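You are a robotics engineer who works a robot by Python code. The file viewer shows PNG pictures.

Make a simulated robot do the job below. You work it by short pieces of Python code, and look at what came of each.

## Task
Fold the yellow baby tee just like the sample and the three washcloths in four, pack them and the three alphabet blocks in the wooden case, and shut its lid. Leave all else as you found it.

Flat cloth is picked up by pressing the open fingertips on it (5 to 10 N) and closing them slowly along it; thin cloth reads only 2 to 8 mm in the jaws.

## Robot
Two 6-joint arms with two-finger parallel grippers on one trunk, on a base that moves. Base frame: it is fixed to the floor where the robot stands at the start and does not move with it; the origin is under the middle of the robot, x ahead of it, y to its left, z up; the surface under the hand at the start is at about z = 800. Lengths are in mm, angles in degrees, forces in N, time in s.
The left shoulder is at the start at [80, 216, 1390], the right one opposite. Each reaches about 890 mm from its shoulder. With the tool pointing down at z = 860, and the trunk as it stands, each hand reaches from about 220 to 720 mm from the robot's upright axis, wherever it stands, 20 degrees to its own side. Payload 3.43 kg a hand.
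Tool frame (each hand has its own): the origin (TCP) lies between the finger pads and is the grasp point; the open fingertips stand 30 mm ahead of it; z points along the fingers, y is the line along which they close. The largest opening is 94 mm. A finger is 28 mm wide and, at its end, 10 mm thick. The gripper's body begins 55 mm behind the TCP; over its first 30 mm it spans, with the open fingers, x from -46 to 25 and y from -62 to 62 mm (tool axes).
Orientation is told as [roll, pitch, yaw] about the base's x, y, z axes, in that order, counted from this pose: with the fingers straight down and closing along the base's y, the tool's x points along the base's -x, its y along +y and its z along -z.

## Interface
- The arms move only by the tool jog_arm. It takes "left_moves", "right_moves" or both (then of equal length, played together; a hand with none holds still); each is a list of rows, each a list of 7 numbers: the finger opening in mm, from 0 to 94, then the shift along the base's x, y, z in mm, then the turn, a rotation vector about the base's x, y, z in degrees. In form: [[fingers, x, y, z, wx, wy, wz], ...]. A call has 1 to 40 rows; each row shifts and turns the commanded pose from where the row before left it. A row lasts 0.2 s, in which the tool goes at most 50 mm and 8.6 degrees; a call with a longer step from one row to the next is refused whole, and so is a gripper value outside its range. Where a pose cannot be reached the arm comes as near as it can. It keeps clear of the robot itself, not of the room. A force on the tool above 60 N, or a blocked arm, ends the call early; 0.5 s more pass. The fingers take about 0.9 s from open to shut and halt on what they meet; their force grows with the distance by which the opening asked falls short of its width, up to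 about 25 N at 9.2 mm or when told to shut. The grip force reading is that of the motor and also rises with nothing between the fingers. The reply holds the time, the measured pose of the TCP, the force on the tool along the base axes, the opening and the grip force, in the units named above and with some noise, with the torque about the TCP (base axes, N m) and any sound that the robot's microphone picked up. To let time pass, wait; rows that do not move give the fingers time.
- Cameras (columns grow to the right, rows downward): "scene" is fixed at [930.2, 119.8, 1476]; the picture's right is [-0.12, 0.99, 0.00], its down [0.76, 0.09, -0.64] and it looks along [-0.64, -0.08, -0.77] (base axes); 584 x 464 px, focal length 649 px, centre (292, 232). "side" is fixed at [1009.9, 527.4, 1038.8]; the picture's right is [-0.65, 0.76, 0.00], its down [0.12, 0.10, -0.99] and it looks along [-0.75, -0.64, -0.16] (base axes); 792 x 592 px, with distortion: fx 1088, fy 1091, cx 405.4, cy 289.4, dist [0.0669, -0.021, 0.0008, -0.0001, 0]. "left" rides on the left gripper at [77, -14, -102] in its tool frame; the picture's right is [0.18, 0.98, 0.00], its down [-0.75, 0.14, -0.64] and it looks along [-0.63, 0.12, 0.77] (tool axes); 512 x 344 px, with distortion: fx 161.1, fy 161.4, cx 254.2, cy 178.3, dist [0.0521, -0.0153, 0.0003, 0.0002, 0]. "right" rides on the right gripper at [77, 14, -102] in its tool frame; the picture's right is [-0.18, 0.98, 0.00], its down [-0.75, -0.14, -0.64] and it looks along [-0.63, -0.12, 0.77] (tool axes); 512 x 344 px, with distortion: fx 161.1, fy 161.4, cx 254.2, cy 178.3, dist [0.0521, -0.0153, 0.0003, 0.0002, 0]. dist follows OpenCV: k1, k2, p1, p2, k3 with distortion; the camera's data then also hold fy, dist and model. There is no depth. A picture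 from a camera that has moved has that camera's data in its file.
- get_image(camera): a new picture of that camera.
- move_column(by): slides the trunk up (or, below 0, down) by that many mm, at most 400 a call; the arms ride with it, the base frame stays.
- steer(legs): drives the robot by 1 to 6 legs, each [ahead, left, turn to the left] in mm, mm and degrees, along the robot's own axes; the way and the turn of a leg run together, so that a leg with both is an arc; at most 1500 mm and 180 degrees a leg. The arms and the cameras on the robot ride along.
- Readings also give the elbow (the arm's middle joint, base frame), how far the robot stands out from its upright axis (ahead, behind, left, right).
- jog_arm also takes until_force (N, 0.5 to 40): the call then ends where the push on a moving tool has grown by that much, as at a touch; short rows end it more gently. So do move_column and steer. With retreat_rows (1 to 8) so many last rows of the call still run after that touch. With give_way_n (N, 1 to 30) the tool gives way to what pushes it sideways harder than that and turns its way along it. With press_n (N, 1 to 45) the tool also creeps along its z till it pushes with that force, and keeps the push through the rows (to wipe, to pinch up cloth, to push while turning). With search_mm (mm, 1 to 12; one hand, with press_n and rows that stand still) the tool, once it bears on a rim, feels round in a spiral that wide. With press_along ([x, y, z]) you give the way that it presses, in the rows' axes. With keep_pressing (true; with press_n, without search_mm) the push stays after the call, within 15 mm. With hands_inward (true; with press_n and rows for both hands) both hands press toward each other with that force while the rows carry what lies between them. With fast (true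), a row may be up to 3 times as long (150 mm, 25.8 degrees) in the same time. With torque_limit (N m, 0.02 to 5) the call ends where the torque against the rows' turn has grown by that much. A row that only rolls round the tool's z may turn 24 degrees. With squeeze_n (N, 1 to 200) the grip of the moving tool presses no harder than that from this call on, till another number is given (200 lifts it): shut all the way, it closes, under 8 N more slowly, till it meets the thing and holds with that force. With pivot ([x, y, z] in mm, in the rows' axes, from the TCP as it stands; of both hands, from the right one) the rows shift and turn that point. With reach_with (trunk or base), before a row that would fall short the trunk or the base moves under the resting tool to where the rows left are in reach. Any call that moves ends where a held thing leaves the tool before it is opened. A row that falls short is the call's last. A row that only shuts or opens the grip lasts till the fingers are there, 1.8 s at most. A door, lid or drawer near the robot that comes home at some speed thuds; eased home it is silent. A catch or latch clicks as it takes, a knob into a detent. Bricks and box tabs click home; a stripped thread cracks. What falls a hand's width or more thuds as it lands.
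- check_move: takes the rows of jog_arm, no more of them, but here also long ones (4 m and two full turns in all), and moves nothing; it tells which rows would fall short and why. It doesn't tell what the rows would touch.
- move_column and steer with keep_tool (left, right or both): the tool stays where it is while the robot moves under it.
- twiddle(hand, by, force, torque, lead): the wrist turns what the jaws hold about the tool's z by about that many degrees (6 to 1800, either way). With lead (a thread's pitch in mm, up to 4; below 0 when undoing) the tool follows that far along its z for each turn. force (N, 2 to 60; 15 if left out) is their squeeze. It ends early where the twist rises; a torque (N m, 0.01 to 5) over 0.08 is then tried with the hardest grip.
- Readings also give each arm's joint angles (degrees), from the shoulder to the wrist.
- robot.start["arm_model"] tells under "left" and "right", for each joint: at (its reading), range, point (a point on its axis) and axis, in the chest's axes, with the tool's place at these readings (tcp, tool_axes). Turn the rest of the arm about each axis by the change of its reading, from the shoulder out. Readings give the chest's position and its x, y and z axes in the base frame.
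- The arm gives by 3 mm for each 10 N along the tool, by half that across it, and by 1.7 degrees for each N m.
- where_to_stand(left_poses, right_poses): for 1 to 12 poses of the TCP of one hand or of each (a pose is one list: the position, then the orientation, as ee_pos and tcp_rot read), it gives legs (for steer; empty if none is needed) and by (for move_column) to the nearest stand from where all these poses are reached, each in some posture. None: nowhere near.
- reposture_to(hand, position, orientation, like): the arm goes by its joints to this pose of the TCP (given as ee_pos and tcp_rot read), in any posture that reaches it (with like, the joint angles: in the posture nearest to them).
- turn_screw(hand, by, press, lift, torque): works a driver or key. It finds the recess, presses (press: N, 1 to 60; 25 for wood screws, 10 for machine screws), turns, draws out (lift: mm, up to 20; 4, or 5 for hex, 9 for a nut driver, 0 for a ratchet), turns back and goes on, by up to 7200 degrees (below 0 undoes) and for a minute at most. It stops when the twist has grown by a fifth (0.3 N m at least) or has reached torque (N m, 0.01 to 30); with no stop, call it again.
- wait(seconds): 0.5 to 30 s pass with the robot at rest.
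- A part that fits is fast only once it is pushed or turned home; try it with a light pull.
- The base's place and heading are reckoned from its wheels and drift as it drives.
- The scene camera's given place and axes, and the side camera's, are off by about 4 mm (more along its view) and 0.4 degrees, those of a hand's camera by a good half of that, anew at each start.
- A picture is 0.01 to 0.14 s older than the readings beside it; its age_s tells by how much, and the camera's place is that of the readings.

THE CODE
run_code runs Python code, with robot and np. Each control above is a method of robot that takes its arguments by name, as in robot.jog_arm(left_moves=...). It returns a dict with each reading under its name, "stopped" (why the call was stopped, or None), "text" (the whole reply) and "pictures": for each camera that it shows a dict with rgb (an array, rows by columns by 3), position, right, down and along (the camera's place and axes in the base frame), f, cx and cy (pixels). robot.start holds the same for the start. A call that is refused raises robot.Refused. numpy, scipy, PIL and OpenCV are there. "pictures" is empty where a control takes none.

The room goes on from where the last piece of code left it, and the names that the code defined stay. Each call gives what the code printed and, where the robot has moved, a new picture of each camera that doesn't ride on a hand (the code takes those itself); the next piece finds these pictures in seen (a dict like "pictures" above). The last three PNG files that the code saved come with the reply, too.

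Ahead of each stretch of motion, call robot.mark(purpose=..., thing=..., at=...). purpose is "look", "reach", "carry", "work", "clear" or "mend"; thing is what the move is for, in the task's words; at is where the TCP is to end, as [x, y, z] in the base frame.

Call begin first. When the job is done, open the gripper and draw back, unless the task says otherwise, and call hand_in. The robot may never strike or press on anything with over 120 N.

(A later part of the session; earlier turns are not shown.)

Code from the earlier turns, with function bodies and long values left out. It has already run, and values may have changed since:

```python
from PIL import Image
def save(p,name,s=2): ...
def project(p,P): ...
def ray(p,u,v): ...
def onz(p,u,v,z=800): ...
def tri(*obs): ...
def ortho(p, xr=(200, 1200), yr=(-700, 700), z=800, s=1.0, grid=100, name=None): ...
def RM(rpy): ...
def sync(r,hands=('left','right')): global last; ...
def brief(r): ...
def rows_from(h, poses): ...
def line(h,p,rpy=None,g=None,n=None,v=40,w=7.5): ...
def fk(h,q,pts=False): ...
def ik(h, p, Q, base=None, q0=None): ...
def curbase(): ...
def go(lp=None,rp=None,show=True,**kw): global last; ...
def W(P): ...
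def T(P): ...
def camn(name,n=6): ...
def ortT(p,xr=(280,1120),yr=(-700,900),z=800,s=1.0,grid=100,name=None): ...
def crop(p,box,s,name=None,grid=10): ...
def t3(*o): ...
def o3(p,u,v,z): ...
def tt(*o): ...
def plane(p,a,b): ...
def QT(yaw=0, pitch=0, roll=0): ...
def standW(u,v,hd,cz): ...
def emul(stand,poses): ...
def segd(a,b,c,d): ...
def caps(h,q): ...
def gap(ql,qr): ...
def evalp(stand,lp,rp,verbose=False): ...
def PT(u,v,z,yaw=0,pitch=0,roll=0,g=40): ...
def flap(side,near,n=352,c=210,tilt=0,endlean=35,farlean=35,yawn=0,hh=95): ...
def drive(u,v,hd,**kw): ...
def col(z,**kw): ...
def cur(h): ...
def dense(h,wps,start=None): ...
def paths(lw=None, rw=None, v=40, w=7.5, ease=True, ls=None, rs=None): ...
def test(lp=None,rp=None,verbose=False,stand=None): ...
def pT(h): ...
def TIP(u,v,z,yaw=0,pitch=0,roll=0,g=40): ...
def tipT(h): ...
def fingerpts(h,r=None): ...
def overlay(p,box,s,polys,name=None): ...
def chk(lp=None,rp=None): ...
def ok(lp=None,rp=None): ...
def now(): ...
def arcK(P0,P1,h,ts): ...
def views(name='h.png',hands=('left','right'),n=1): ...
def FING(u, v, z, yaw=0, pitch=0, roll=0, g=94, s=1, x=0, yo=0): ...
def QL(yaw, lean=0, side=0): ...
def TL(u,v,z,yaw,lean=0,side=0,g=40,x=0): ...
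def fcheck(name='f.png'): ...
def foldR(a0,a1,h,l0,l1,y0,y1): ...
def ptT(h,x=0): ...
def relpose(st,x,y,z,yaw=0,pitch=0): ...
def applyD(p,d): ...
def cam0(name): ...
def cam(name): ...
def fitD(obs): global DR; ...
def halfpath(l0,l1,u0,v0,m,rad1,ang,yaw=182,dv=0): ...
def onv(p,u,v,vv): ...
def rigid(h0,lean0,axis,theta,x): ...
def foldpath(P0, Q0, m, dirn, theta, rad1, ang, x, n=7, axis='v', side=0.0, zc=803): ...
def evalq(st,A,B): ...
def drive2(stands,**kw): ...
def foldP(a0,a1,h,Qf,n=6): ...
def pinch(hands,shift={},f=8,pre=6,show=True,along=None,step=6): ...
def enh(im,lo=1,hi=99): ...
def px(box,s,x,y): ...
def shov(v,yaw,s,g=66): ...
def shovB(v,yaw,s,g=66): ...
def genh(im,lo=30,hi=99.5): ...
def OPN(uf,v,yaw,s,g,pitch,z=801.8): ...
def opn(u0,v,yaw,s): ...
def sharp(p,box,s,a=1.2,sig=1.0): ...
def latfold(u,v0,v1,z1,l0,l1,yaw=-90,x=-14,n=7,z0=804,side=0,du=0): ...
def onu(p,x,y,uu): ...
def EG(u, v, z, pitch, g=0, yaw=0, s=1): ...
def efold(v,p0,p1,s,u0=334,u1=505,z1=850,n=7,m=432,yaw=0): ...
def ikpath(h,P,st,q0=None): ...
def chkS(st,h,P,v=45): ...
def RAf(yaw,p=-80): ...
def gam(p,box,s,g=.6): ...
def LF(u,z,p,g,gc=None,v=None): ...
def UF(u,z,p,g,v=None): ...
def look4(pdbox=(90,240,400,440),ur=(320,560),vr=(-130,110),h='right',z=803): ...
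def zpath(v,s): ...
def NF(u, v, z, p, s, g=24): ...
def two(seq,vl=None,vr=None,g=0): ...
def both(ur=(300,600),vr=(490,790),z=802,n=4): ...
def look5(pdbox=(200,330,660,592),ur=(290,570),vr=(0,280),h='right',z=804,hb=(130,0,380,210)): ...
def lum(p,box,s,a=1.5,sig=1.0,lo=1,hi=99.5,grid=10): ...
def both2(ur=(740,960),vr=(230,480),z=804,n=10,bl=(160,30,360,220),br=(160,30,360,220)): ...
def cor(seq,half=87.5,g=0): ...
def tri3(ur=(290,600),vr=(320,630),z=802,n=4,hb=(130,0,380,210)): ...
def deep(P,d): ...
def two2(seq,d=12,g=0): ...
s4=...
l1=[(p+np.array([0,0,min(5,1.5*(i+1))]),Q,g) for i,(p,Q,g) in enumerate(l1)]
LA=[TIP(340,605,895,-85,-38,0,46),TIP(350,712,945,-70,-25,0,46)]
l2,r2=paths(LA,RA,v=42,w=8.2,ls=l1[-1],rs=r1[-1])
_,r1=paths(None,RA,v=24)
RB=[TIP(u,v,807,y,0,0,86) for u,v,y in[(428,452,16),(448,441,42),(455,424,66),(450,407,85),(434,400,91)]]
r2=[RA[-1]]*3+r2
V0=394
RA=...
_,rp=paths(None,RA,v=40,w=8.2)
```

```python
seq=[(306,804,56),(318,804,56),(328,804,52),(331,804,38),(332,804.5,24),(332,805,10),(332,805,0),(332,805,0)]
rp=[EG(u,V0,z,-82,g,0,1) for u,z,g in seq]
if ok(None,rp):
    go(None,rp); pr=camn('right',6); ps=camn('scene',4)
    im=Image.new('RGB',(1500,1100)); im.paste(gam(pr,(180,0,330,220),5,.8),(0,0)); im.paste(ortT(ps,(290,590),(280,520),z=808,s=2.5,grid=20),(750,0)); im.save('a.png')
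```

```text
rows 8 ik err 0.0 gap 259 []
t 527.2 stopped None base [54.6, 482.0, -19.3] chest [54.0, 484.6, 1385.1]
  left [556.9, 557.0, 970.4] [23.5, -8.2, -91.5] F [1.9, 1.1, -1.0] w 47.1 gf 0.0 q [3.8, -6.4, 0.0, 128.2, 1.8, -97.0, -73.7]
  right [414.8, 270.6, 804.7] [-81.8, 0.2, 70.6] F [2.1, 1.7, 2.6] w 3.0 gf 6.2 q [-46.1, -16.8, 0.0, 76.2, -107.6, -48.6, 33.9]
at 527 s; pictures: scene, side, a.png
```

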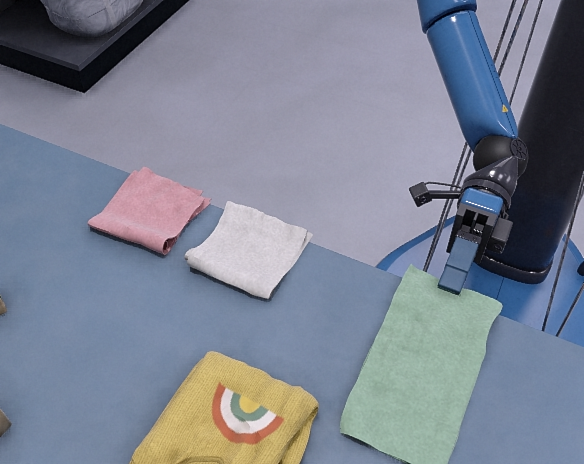

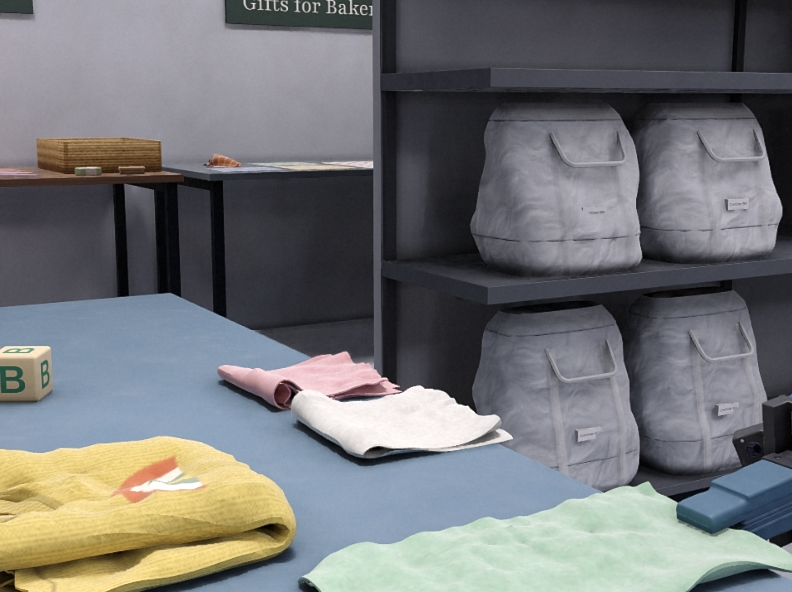

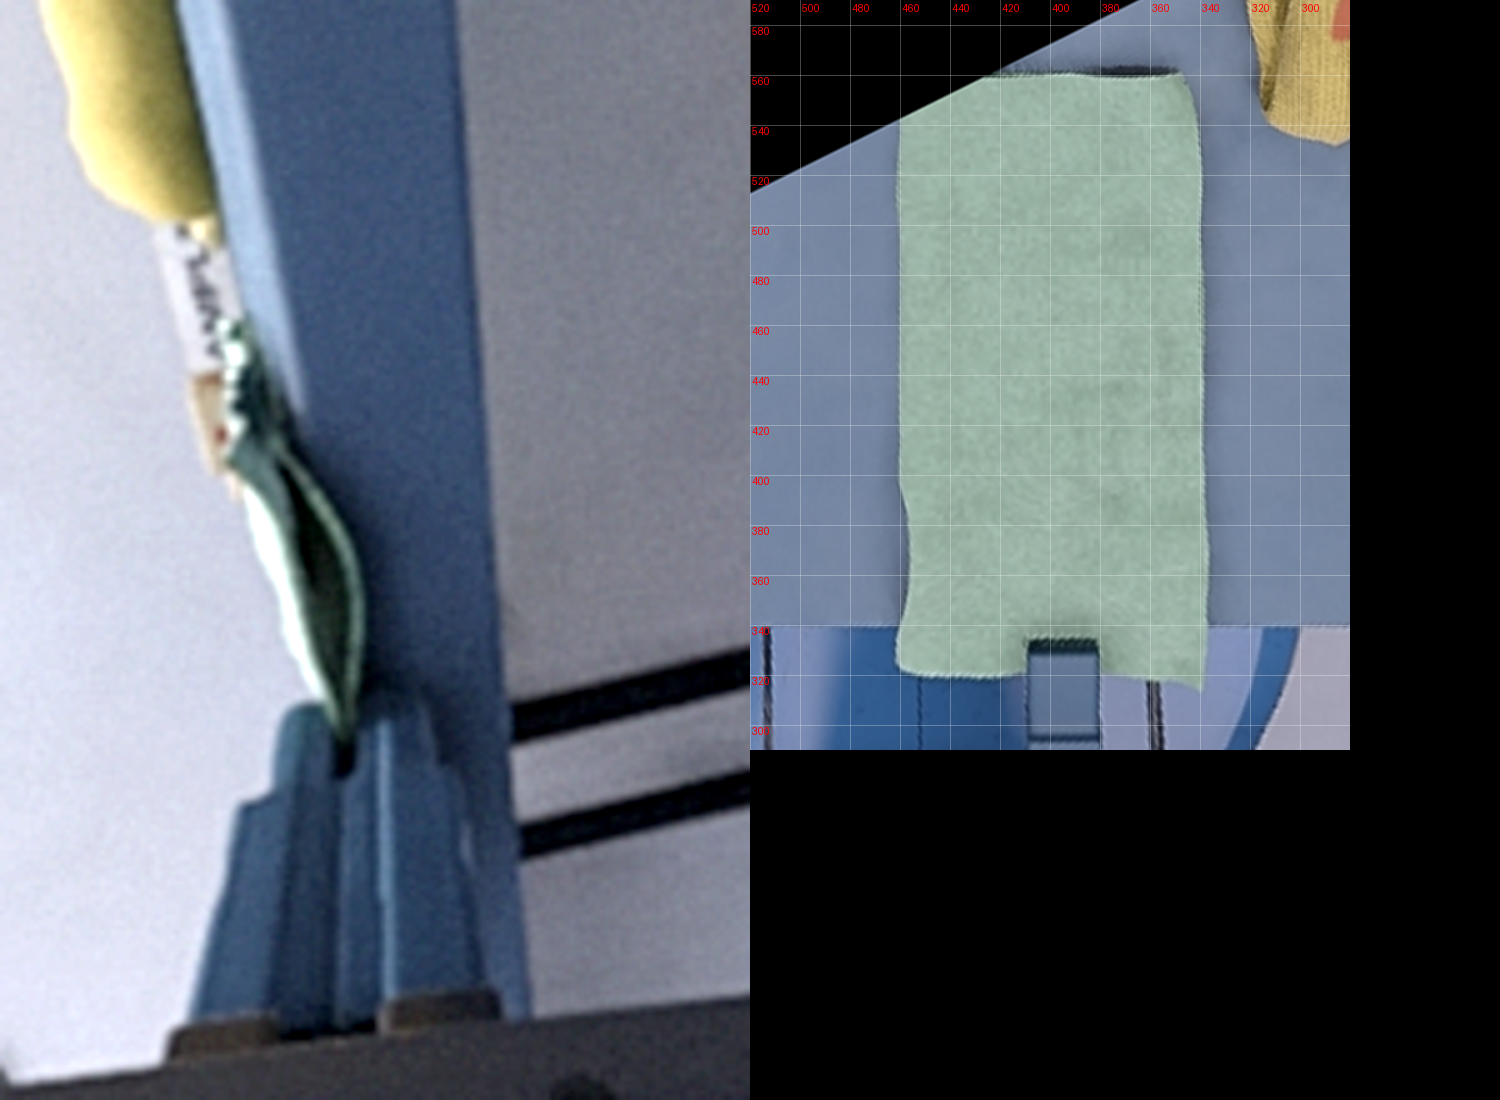

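```python
RA=[EG(u,V0,z,p,0,0,1) for u,z,p in[(334,832,-74),(336,900,-50),(320,980,-34),(297,1038,-32)]]
_,rp=paths(None,RA,v=32)
if ok(None,rp):
    robot.mark(purpose='work',thing='green washcloth',at=rp[-1][0].tolist())
    go(None,rp); views('h.png',hands=('right',),n=3)
```

```text
rows 10 ik err 0.0 gap 209 []
t 529.7 stopped None base [54.6, 482.0, -19.3] chest [54.0, 484.5, 1385.1]
  left [556.9, 557.0, 970.4] [23.5, -8.2, -91.5] F [2.3, 0.5, -1.1] w 47.1 gf 0.1 q [3.8, -6.4, 0.0, 128.2, 1.8, -97.0, -73.7]
  right [394.6, 277.4, 1059.5] [-31.9, 0.3, 70.5] F [0.0, 1.8, 0.7] w 3.0 gf 6.1 q [-33.5, -5.4, 0.0, 143.7, -18.4, -110.1, -67.1]
at 531 s; pictures: scene, side, h.png
```

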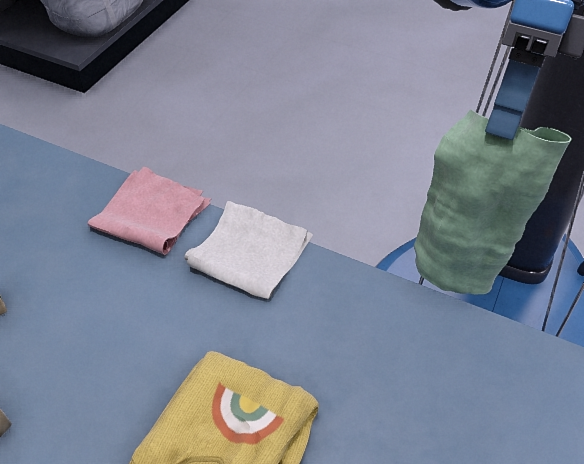

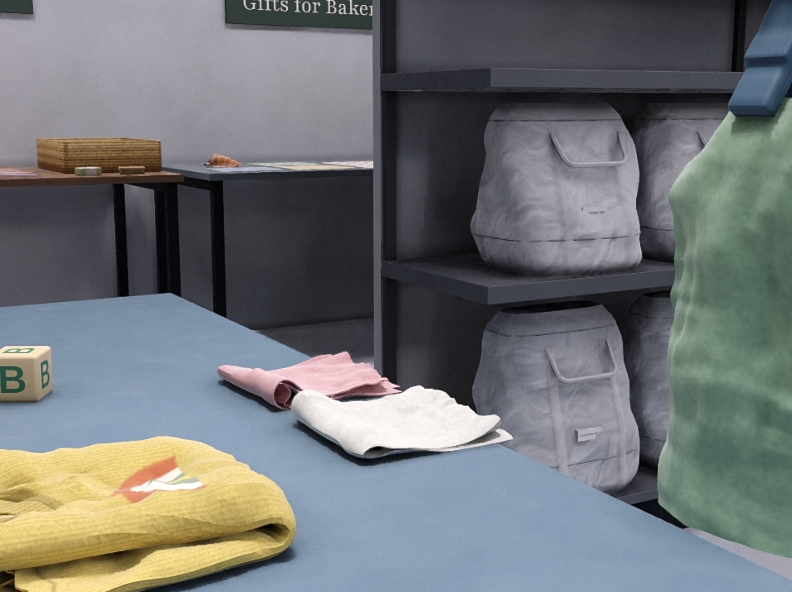

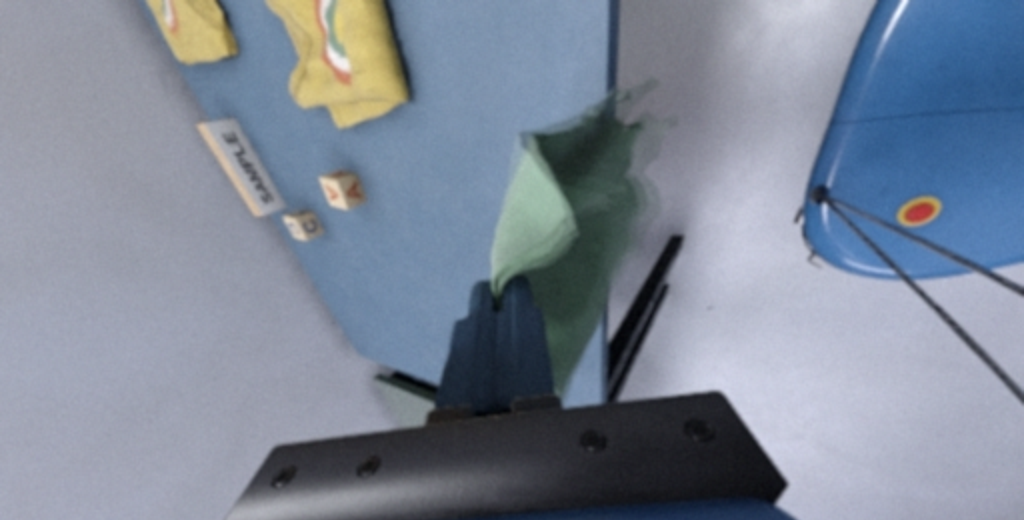

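```python
RA=[EG(u,V0,z,p,0,0,1) for u,z,p in[(293,975,-23),(297,900,-10),(312,864,-2),(345,846,6),(430,845,14),(478,855,11),(509,870,6)]]
_,rp=paths(None,RA,v=26)
def look6(ur=(290,570),vr=(260,540),h='right',z=804,hb=(130,0,380,210),pdbox=(330,390,792,592)):
    return look5(pdbox,ur,vr,h,z,hb)
if ok(None,rp):
    go(None,rp); pd,ps,pr=look6()
```

```text
rows 16 ik err 0.0 gap 209 []
t 535.8 stopped None base [54.6, 482.0, -19.3] chest [54.2, 484.5, 1385.1]
  left [557.0, 557.0, 970.3] [23.5, -8.2, -91.5] F [2.3, 0.6, -1.1] w 47.1 gf 0.0 q [3.8, -6.4, 0.0, 128.2, 1.8, -97.0, -73.7]
  right [613.7, 200.1, 895.3] [6.3, 0.1, 70.7] F [-2.1, 0.9, -0.4] w 3.0 gf 6.8 q [-13.1, 40.1, 0.0, 50.8, 1.3, -97.0, -76.7]
at 537 s; pictures: scene, side, a.png
```

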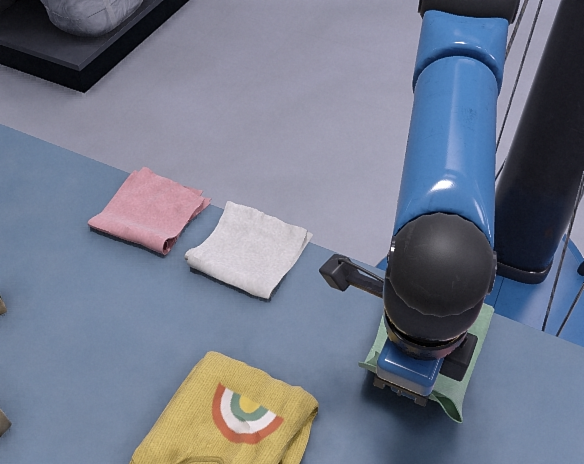

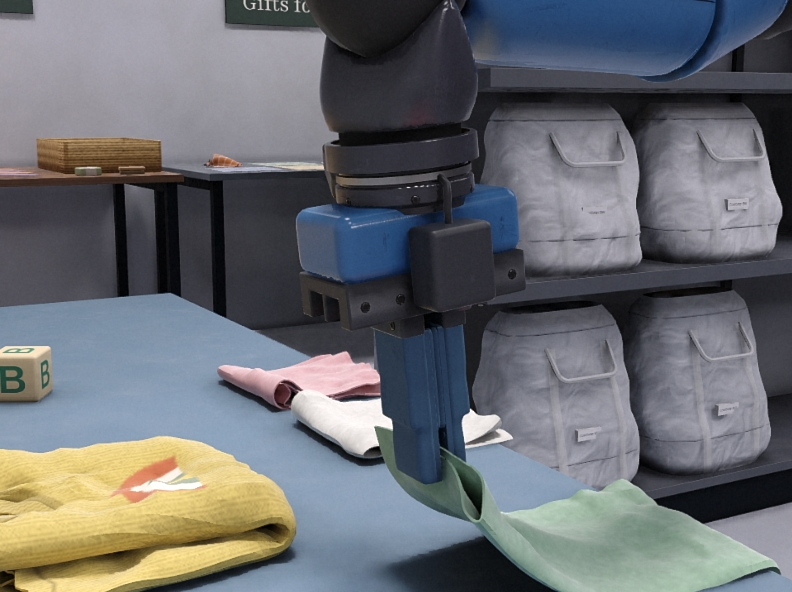

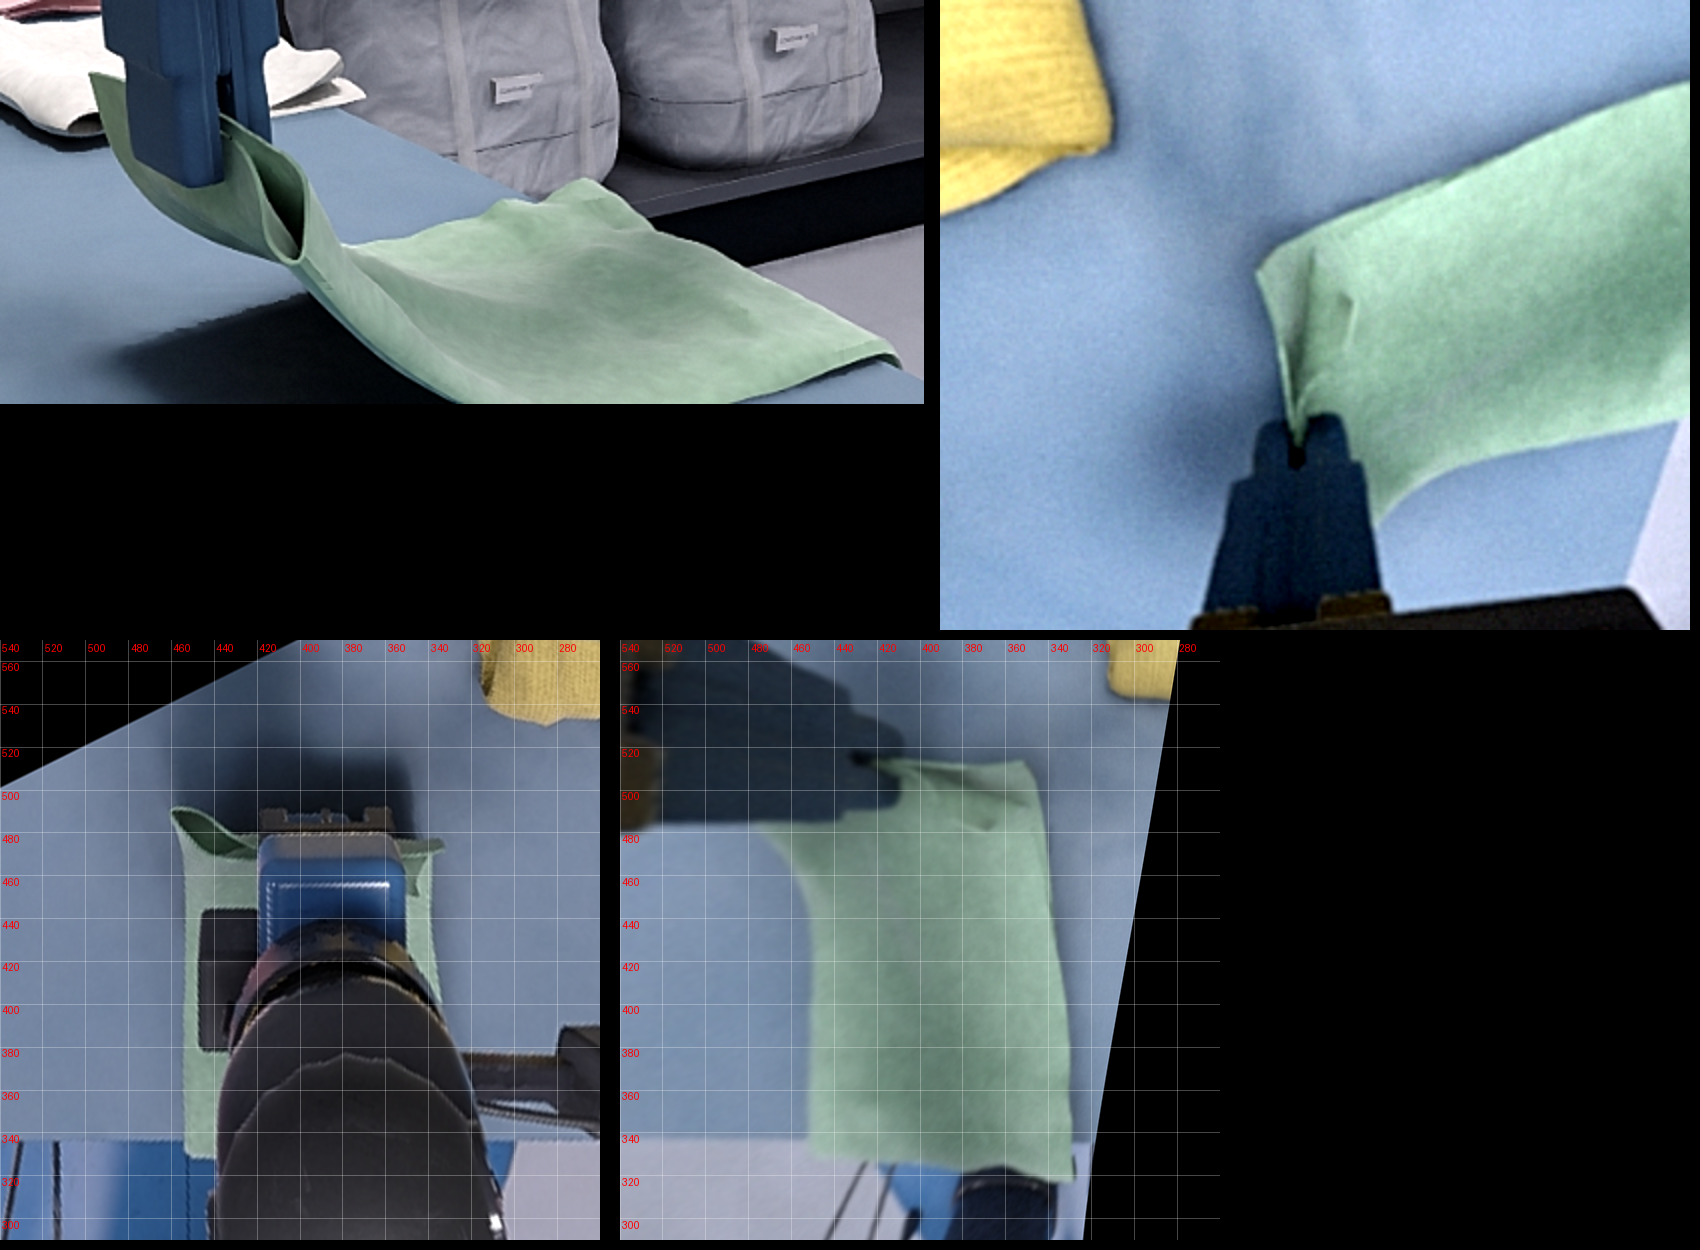

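```python
RA=[EG(u,v,z,p,0,0,1) for u,v,z,p in[(478,393,888,4),(438,391,898,1),(400,389,886,-2),(373,388,858,-11),(357,387,836,-25)]]
_,rp=paths(None,RA,v=24)
if ok(None,rp):
    robot.mark(purpose='work',thing='green washcloth',at=EG(336,387,821,-55,0,0,1)[0].tolist())
    go(None,rp,show=False); pd,ps,pr=look6()
```

```text
rows 10 ik err 0.0 gap 216 []
at 539 s; pictures: scene, side, a.png
```

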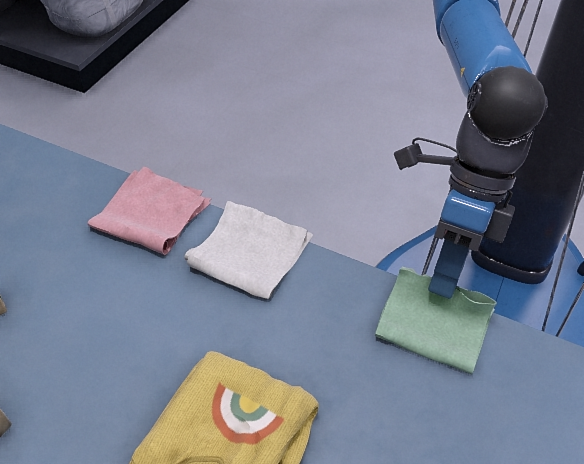

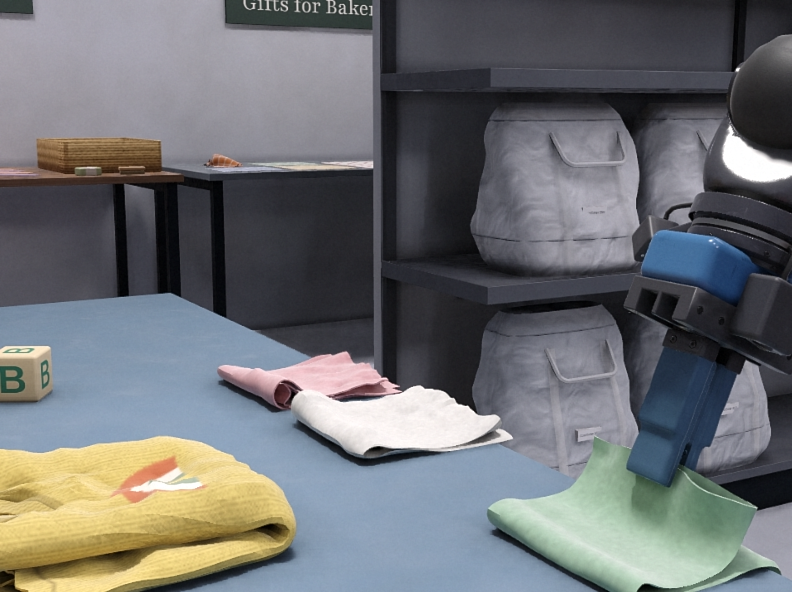

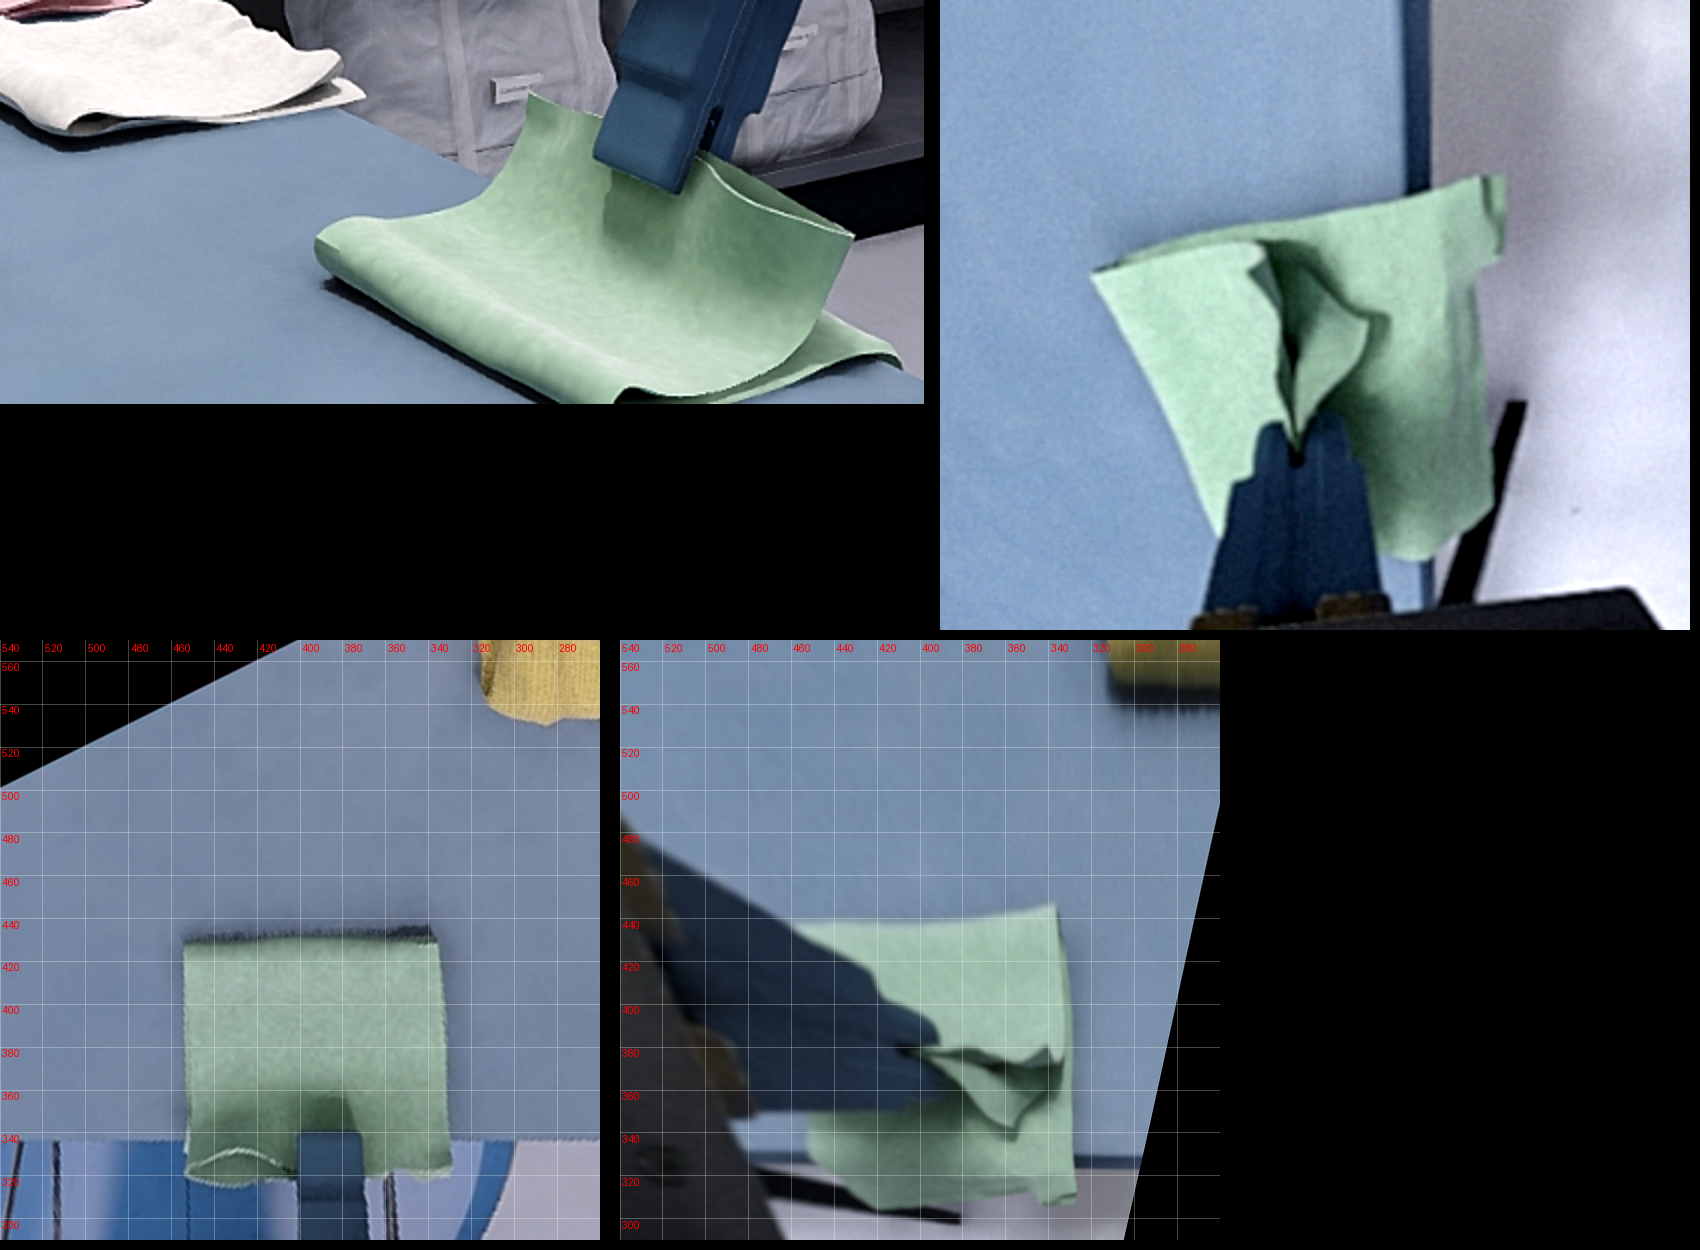

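```python
V0=388
rp=[EG(u,V0,z,p,g,0,1) for u,z,p,g in[(349,831,-33,0),(341,826,-41,0),(335,823,-49,0),(331,821,-56,0),(330,821,-58,18),(325,822,-60,22),(314,823,-64,24),(301,821,-71,34),(289,812,-78,54),(290,804,-82,68)]]
if ok(None,rp):
    go(None,rp[:4],show=False)
    robot.mark(purpose='clear',thing='green washcloth',at=rp[-1][0].tolist())
    go(None,rp[4:],show=False); pd,ps,pr=look6(hb=(150,10,350,220))
```

```text
rows 10 ik err 0.0 gap 218 []
at 542 s; pictures: scene, side, a.png
```

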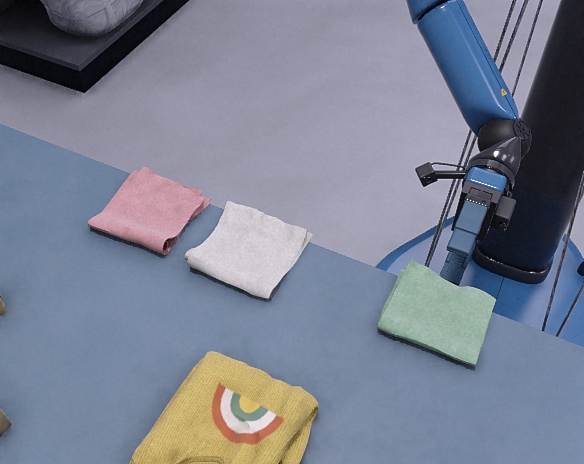

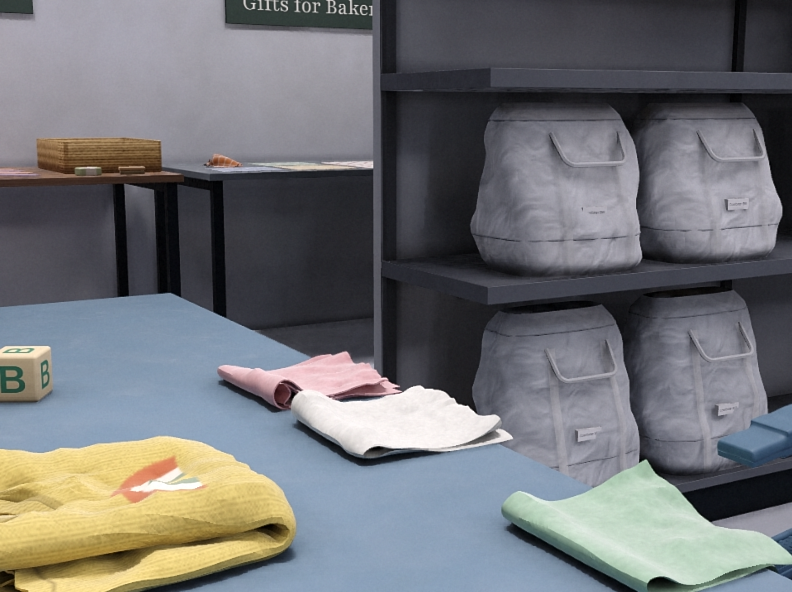

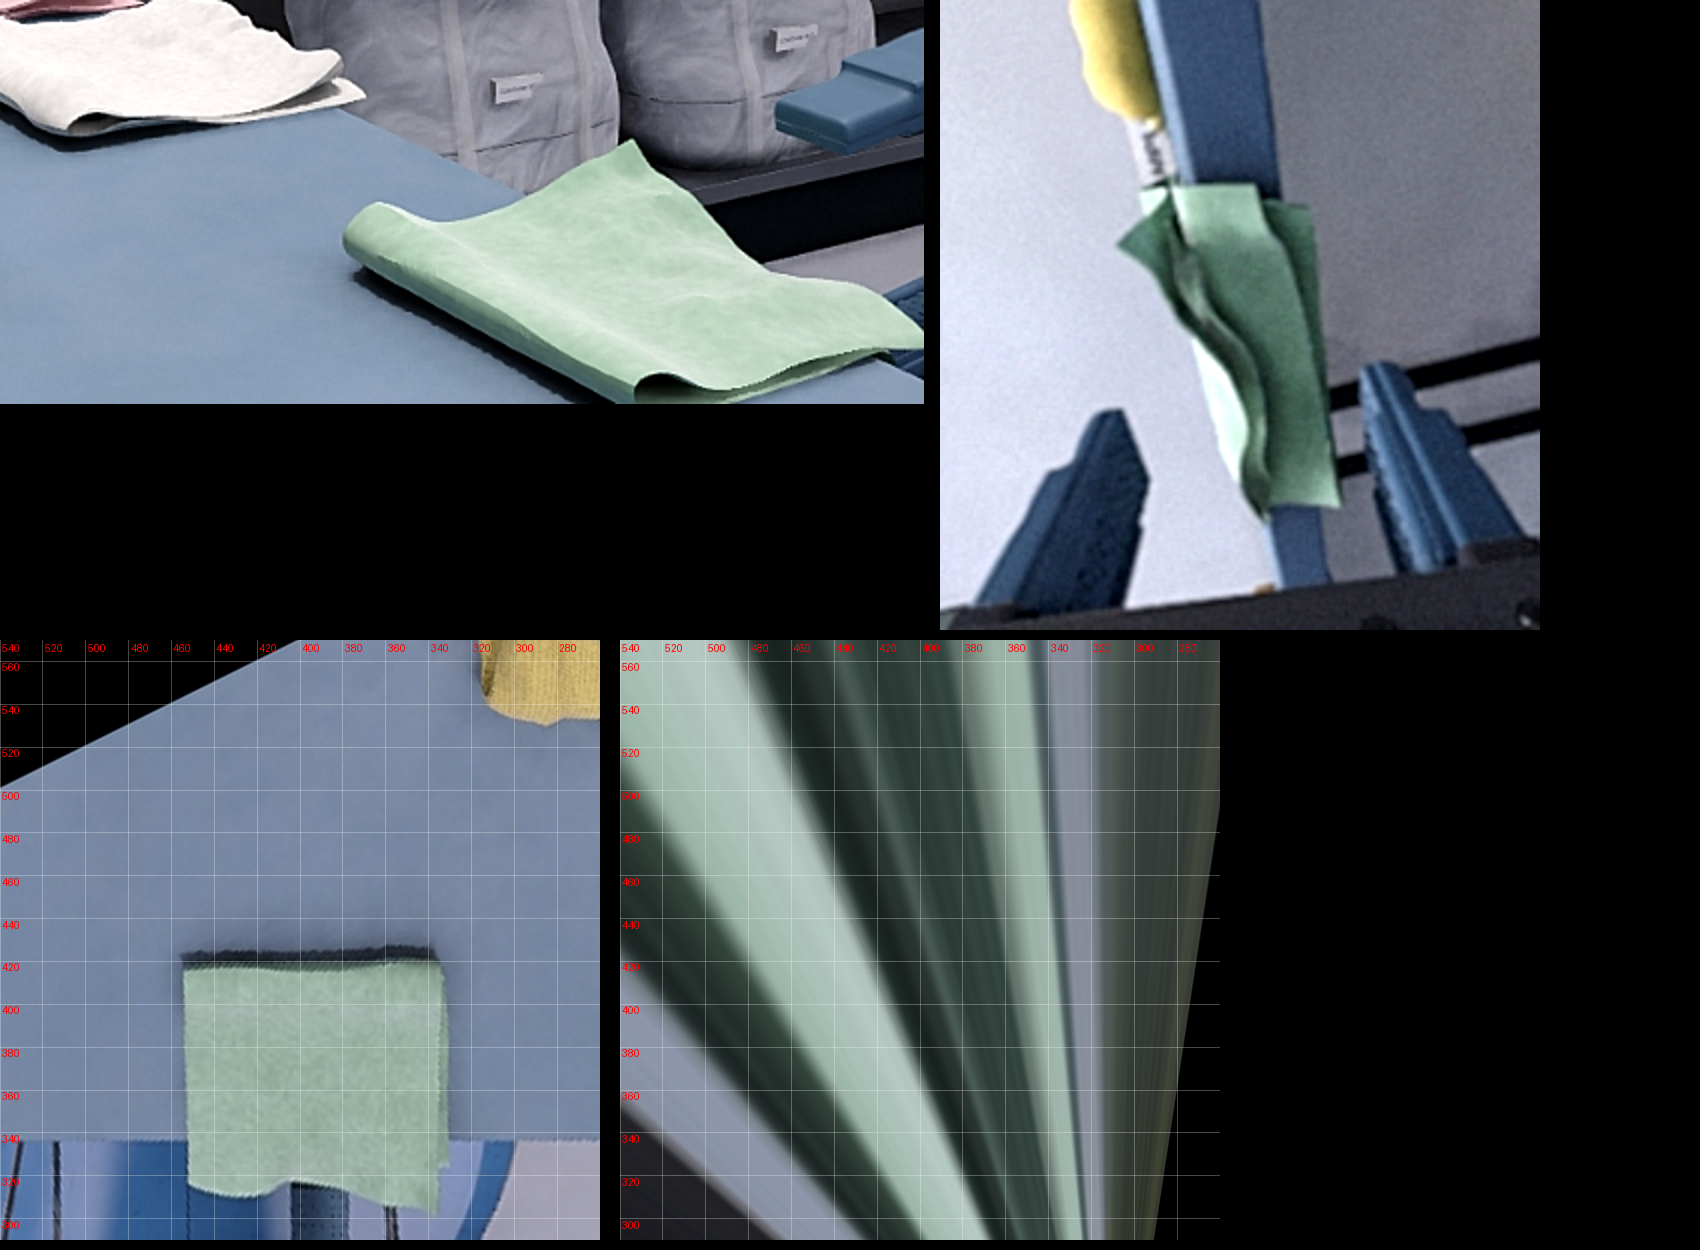

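```python
pr=camn('right',16)
lum(pr,(195,55,310,195),8,a=1,grid=10).save('a.png')
for uu in(318,324,330): print(uu,[onu(pr,x,y,uu).tolist() for x,y in[(273,78.5),(277,120),(280,150),(283,178),(255,71.5),(270,105)]])
print([onv(pr,283,178,vv).tolist() for vv in(450,453,456)])
print('table',[onu(pr,x,y,335).tolist() for x,y in[(232,68),(262,68),(260,190),(277,190)]])
```

```text
318 [[318.0, 339.0, 768.0], [318.0, 376.0, 768.0], [318.0, 411.0, 768.0], [318.0, 455.0, 767.0], [318.0, 331.0, 783.0], [318.0, 360.0, 773.0]]
324 [[324.0, 340.0, 767.0], [324.0, 378.0, 766.0], [324.0, 415.0, 766.0], [324.0, 460.0, 766.0], [324.0, 332.0, 782.0], [324.0, 362.0, 772.0]]
330 [[330.0, 341.0, 765.0], [330.0, 381.0, 765.0], [330.0, 419.0, 765.0], [330.0, 465.0, 764.0], [330.0, 332.0, 781.0], [330.0, 364.0, 771.0]]
[[312.4, 450.0, 768.3], [315.9, 453.0, 767.5], [319.3, 456.0, 766.8]]
table [[335.0, 326.0, 801.0], [335.0, 332.0, 774.0], [335.0, 483.0, 800.0], [335.0, 491.0, 774.0]]
at 542 s; pictures: a.png
```

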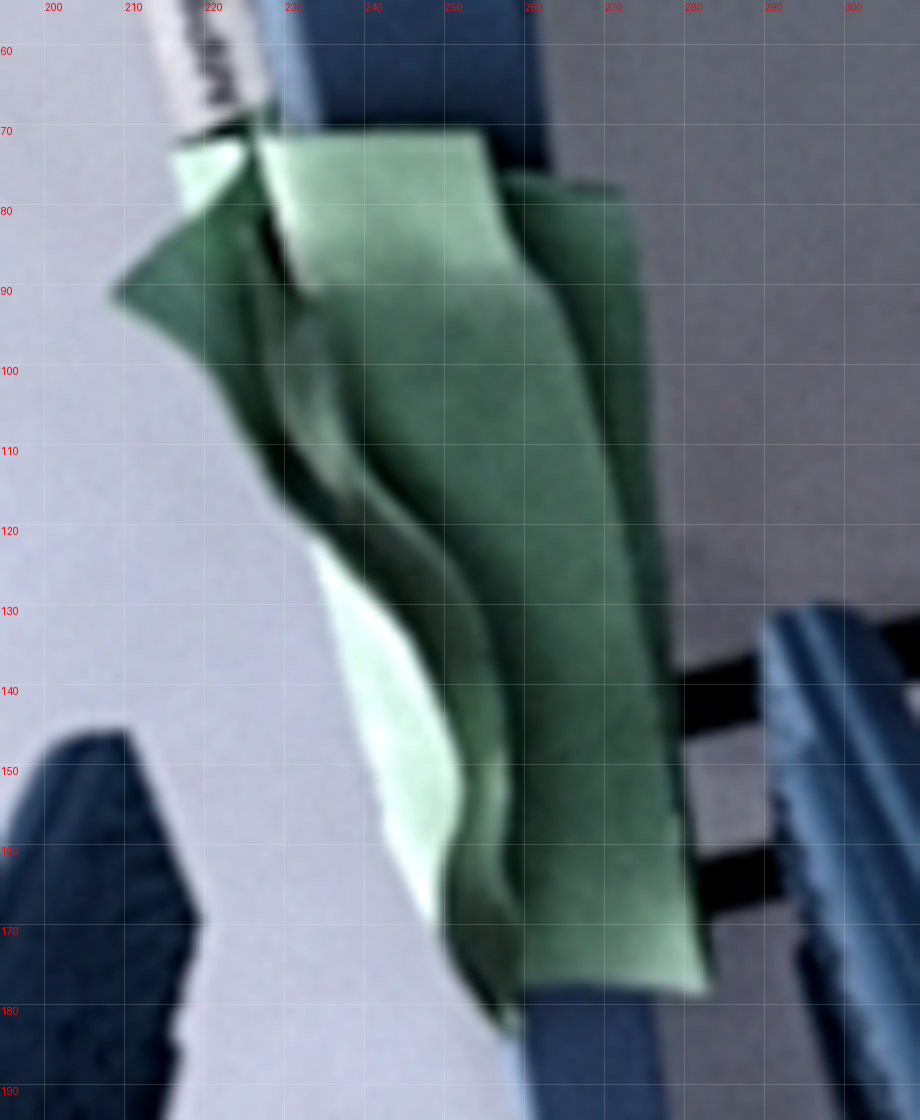

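```python
def LP(u,z,p,g,v,s=1,gc=None):   # pose by the lower pad's tip
    a=np.radians(-p); return EG(u+g/2*np.cos(a),v,z+g/2*np.sin(a),p,g if gc is None else gc,0,s)
V0=390
rp=[LP(u,z,p,g,V0) for u,z,p,g in[(298,778,-81,58),(312,783,-80,50),(321,785,-79,44),(323,790,-78,40),(324,797,-76,34),(326,803,-74,28),(328,808,-72,20),(328,811,-71,10),(328,813,-70,0),(328,813,-70,0)]]
if ok(None,rp):
    robot.mark(purpose='mend',thing='green washcloth',at=rp[-1][0].tolist())
    go(None,rp); pd,ps,pr=look6(hb=(150,10,350,220))
```

```text
rows 10 ik err 0.0 gap 247 []
t 544.1 stopped None base [54.6, 482.0, -19.3] chest [54.1, 484.6, 1385.1]
  left [556.8, 557.0, 970.3] [23.5, -8.2, -91.5] F [0.4, 0.4, -1.6] w 47.1 gf 0.0 q [3.8, -6.5, 0.0, 128.2, 1.8, -96.9, -73.7]
  right [411.3, 267.8, 818.9] [-69.9, 0.3, 70.4] F [1.5, 3.3, 3.0] w 2.7 gf 25.0 q [-43.7, -21.2, 0.0, 91.0, -82.3, -41.4, 7.9]
at 544 s; pictures: scene, side, a.png
```

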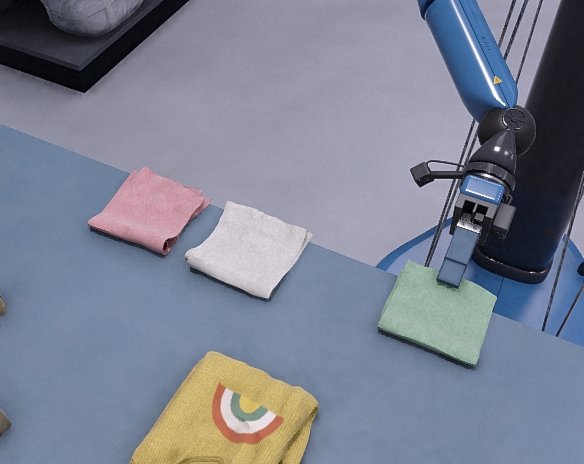

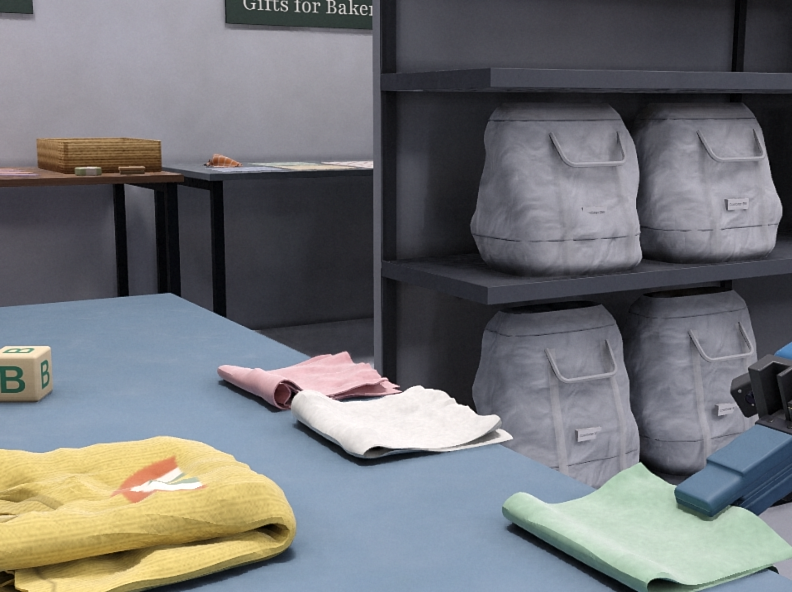

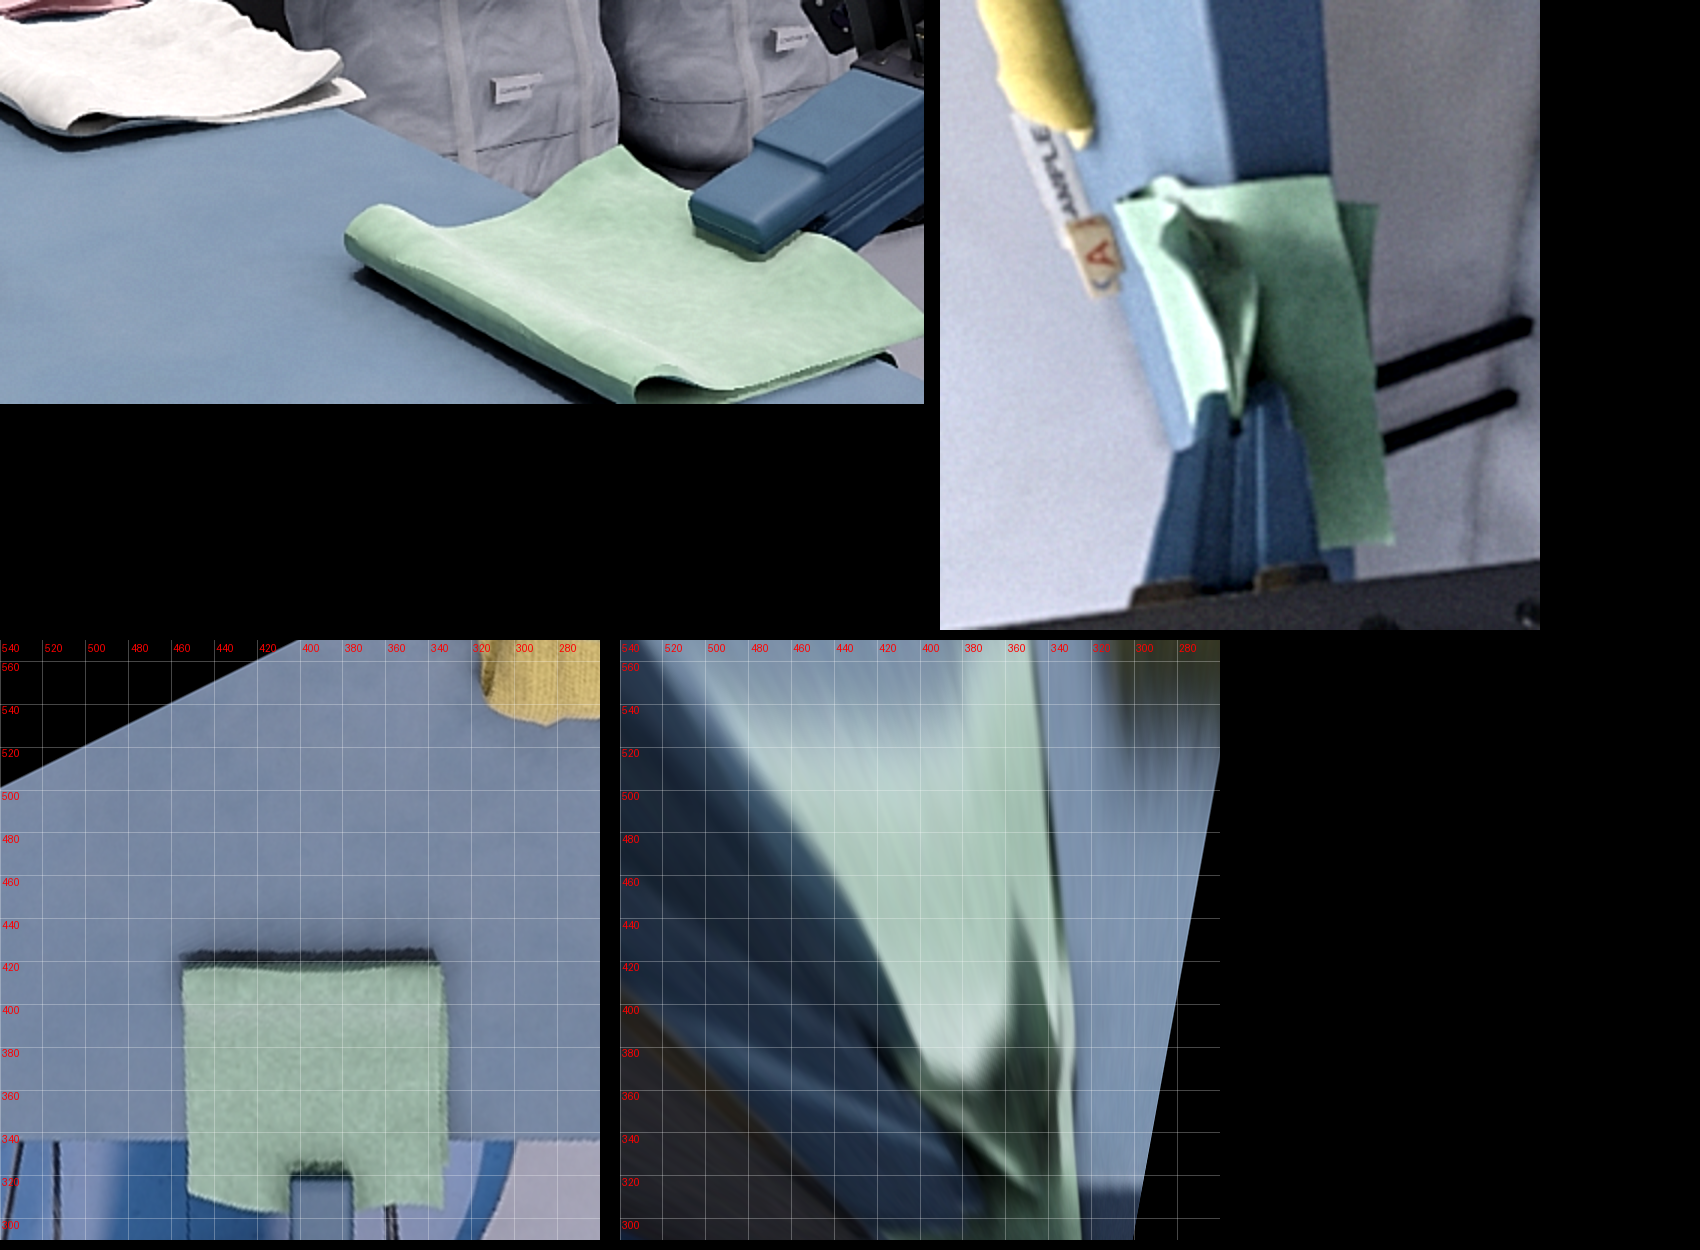

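```python
RA=[EG(u,v,z,p,0,0,1) for u,v,z,p in[(348,390,838,-42),(388,391,872,-14),(438,393,884,3),(485,395,876,11),(519,396,868,7)]]
_,rp=paths(None,RA,v=26,w=8.2)
if ok(None,rp):
    go(None,rp,show=False); pd,ps,pr=look6()
```

```text
rows 14 ik err 0.0 gap 213 []
at 548 s; pictures: scene, side, a.png
```

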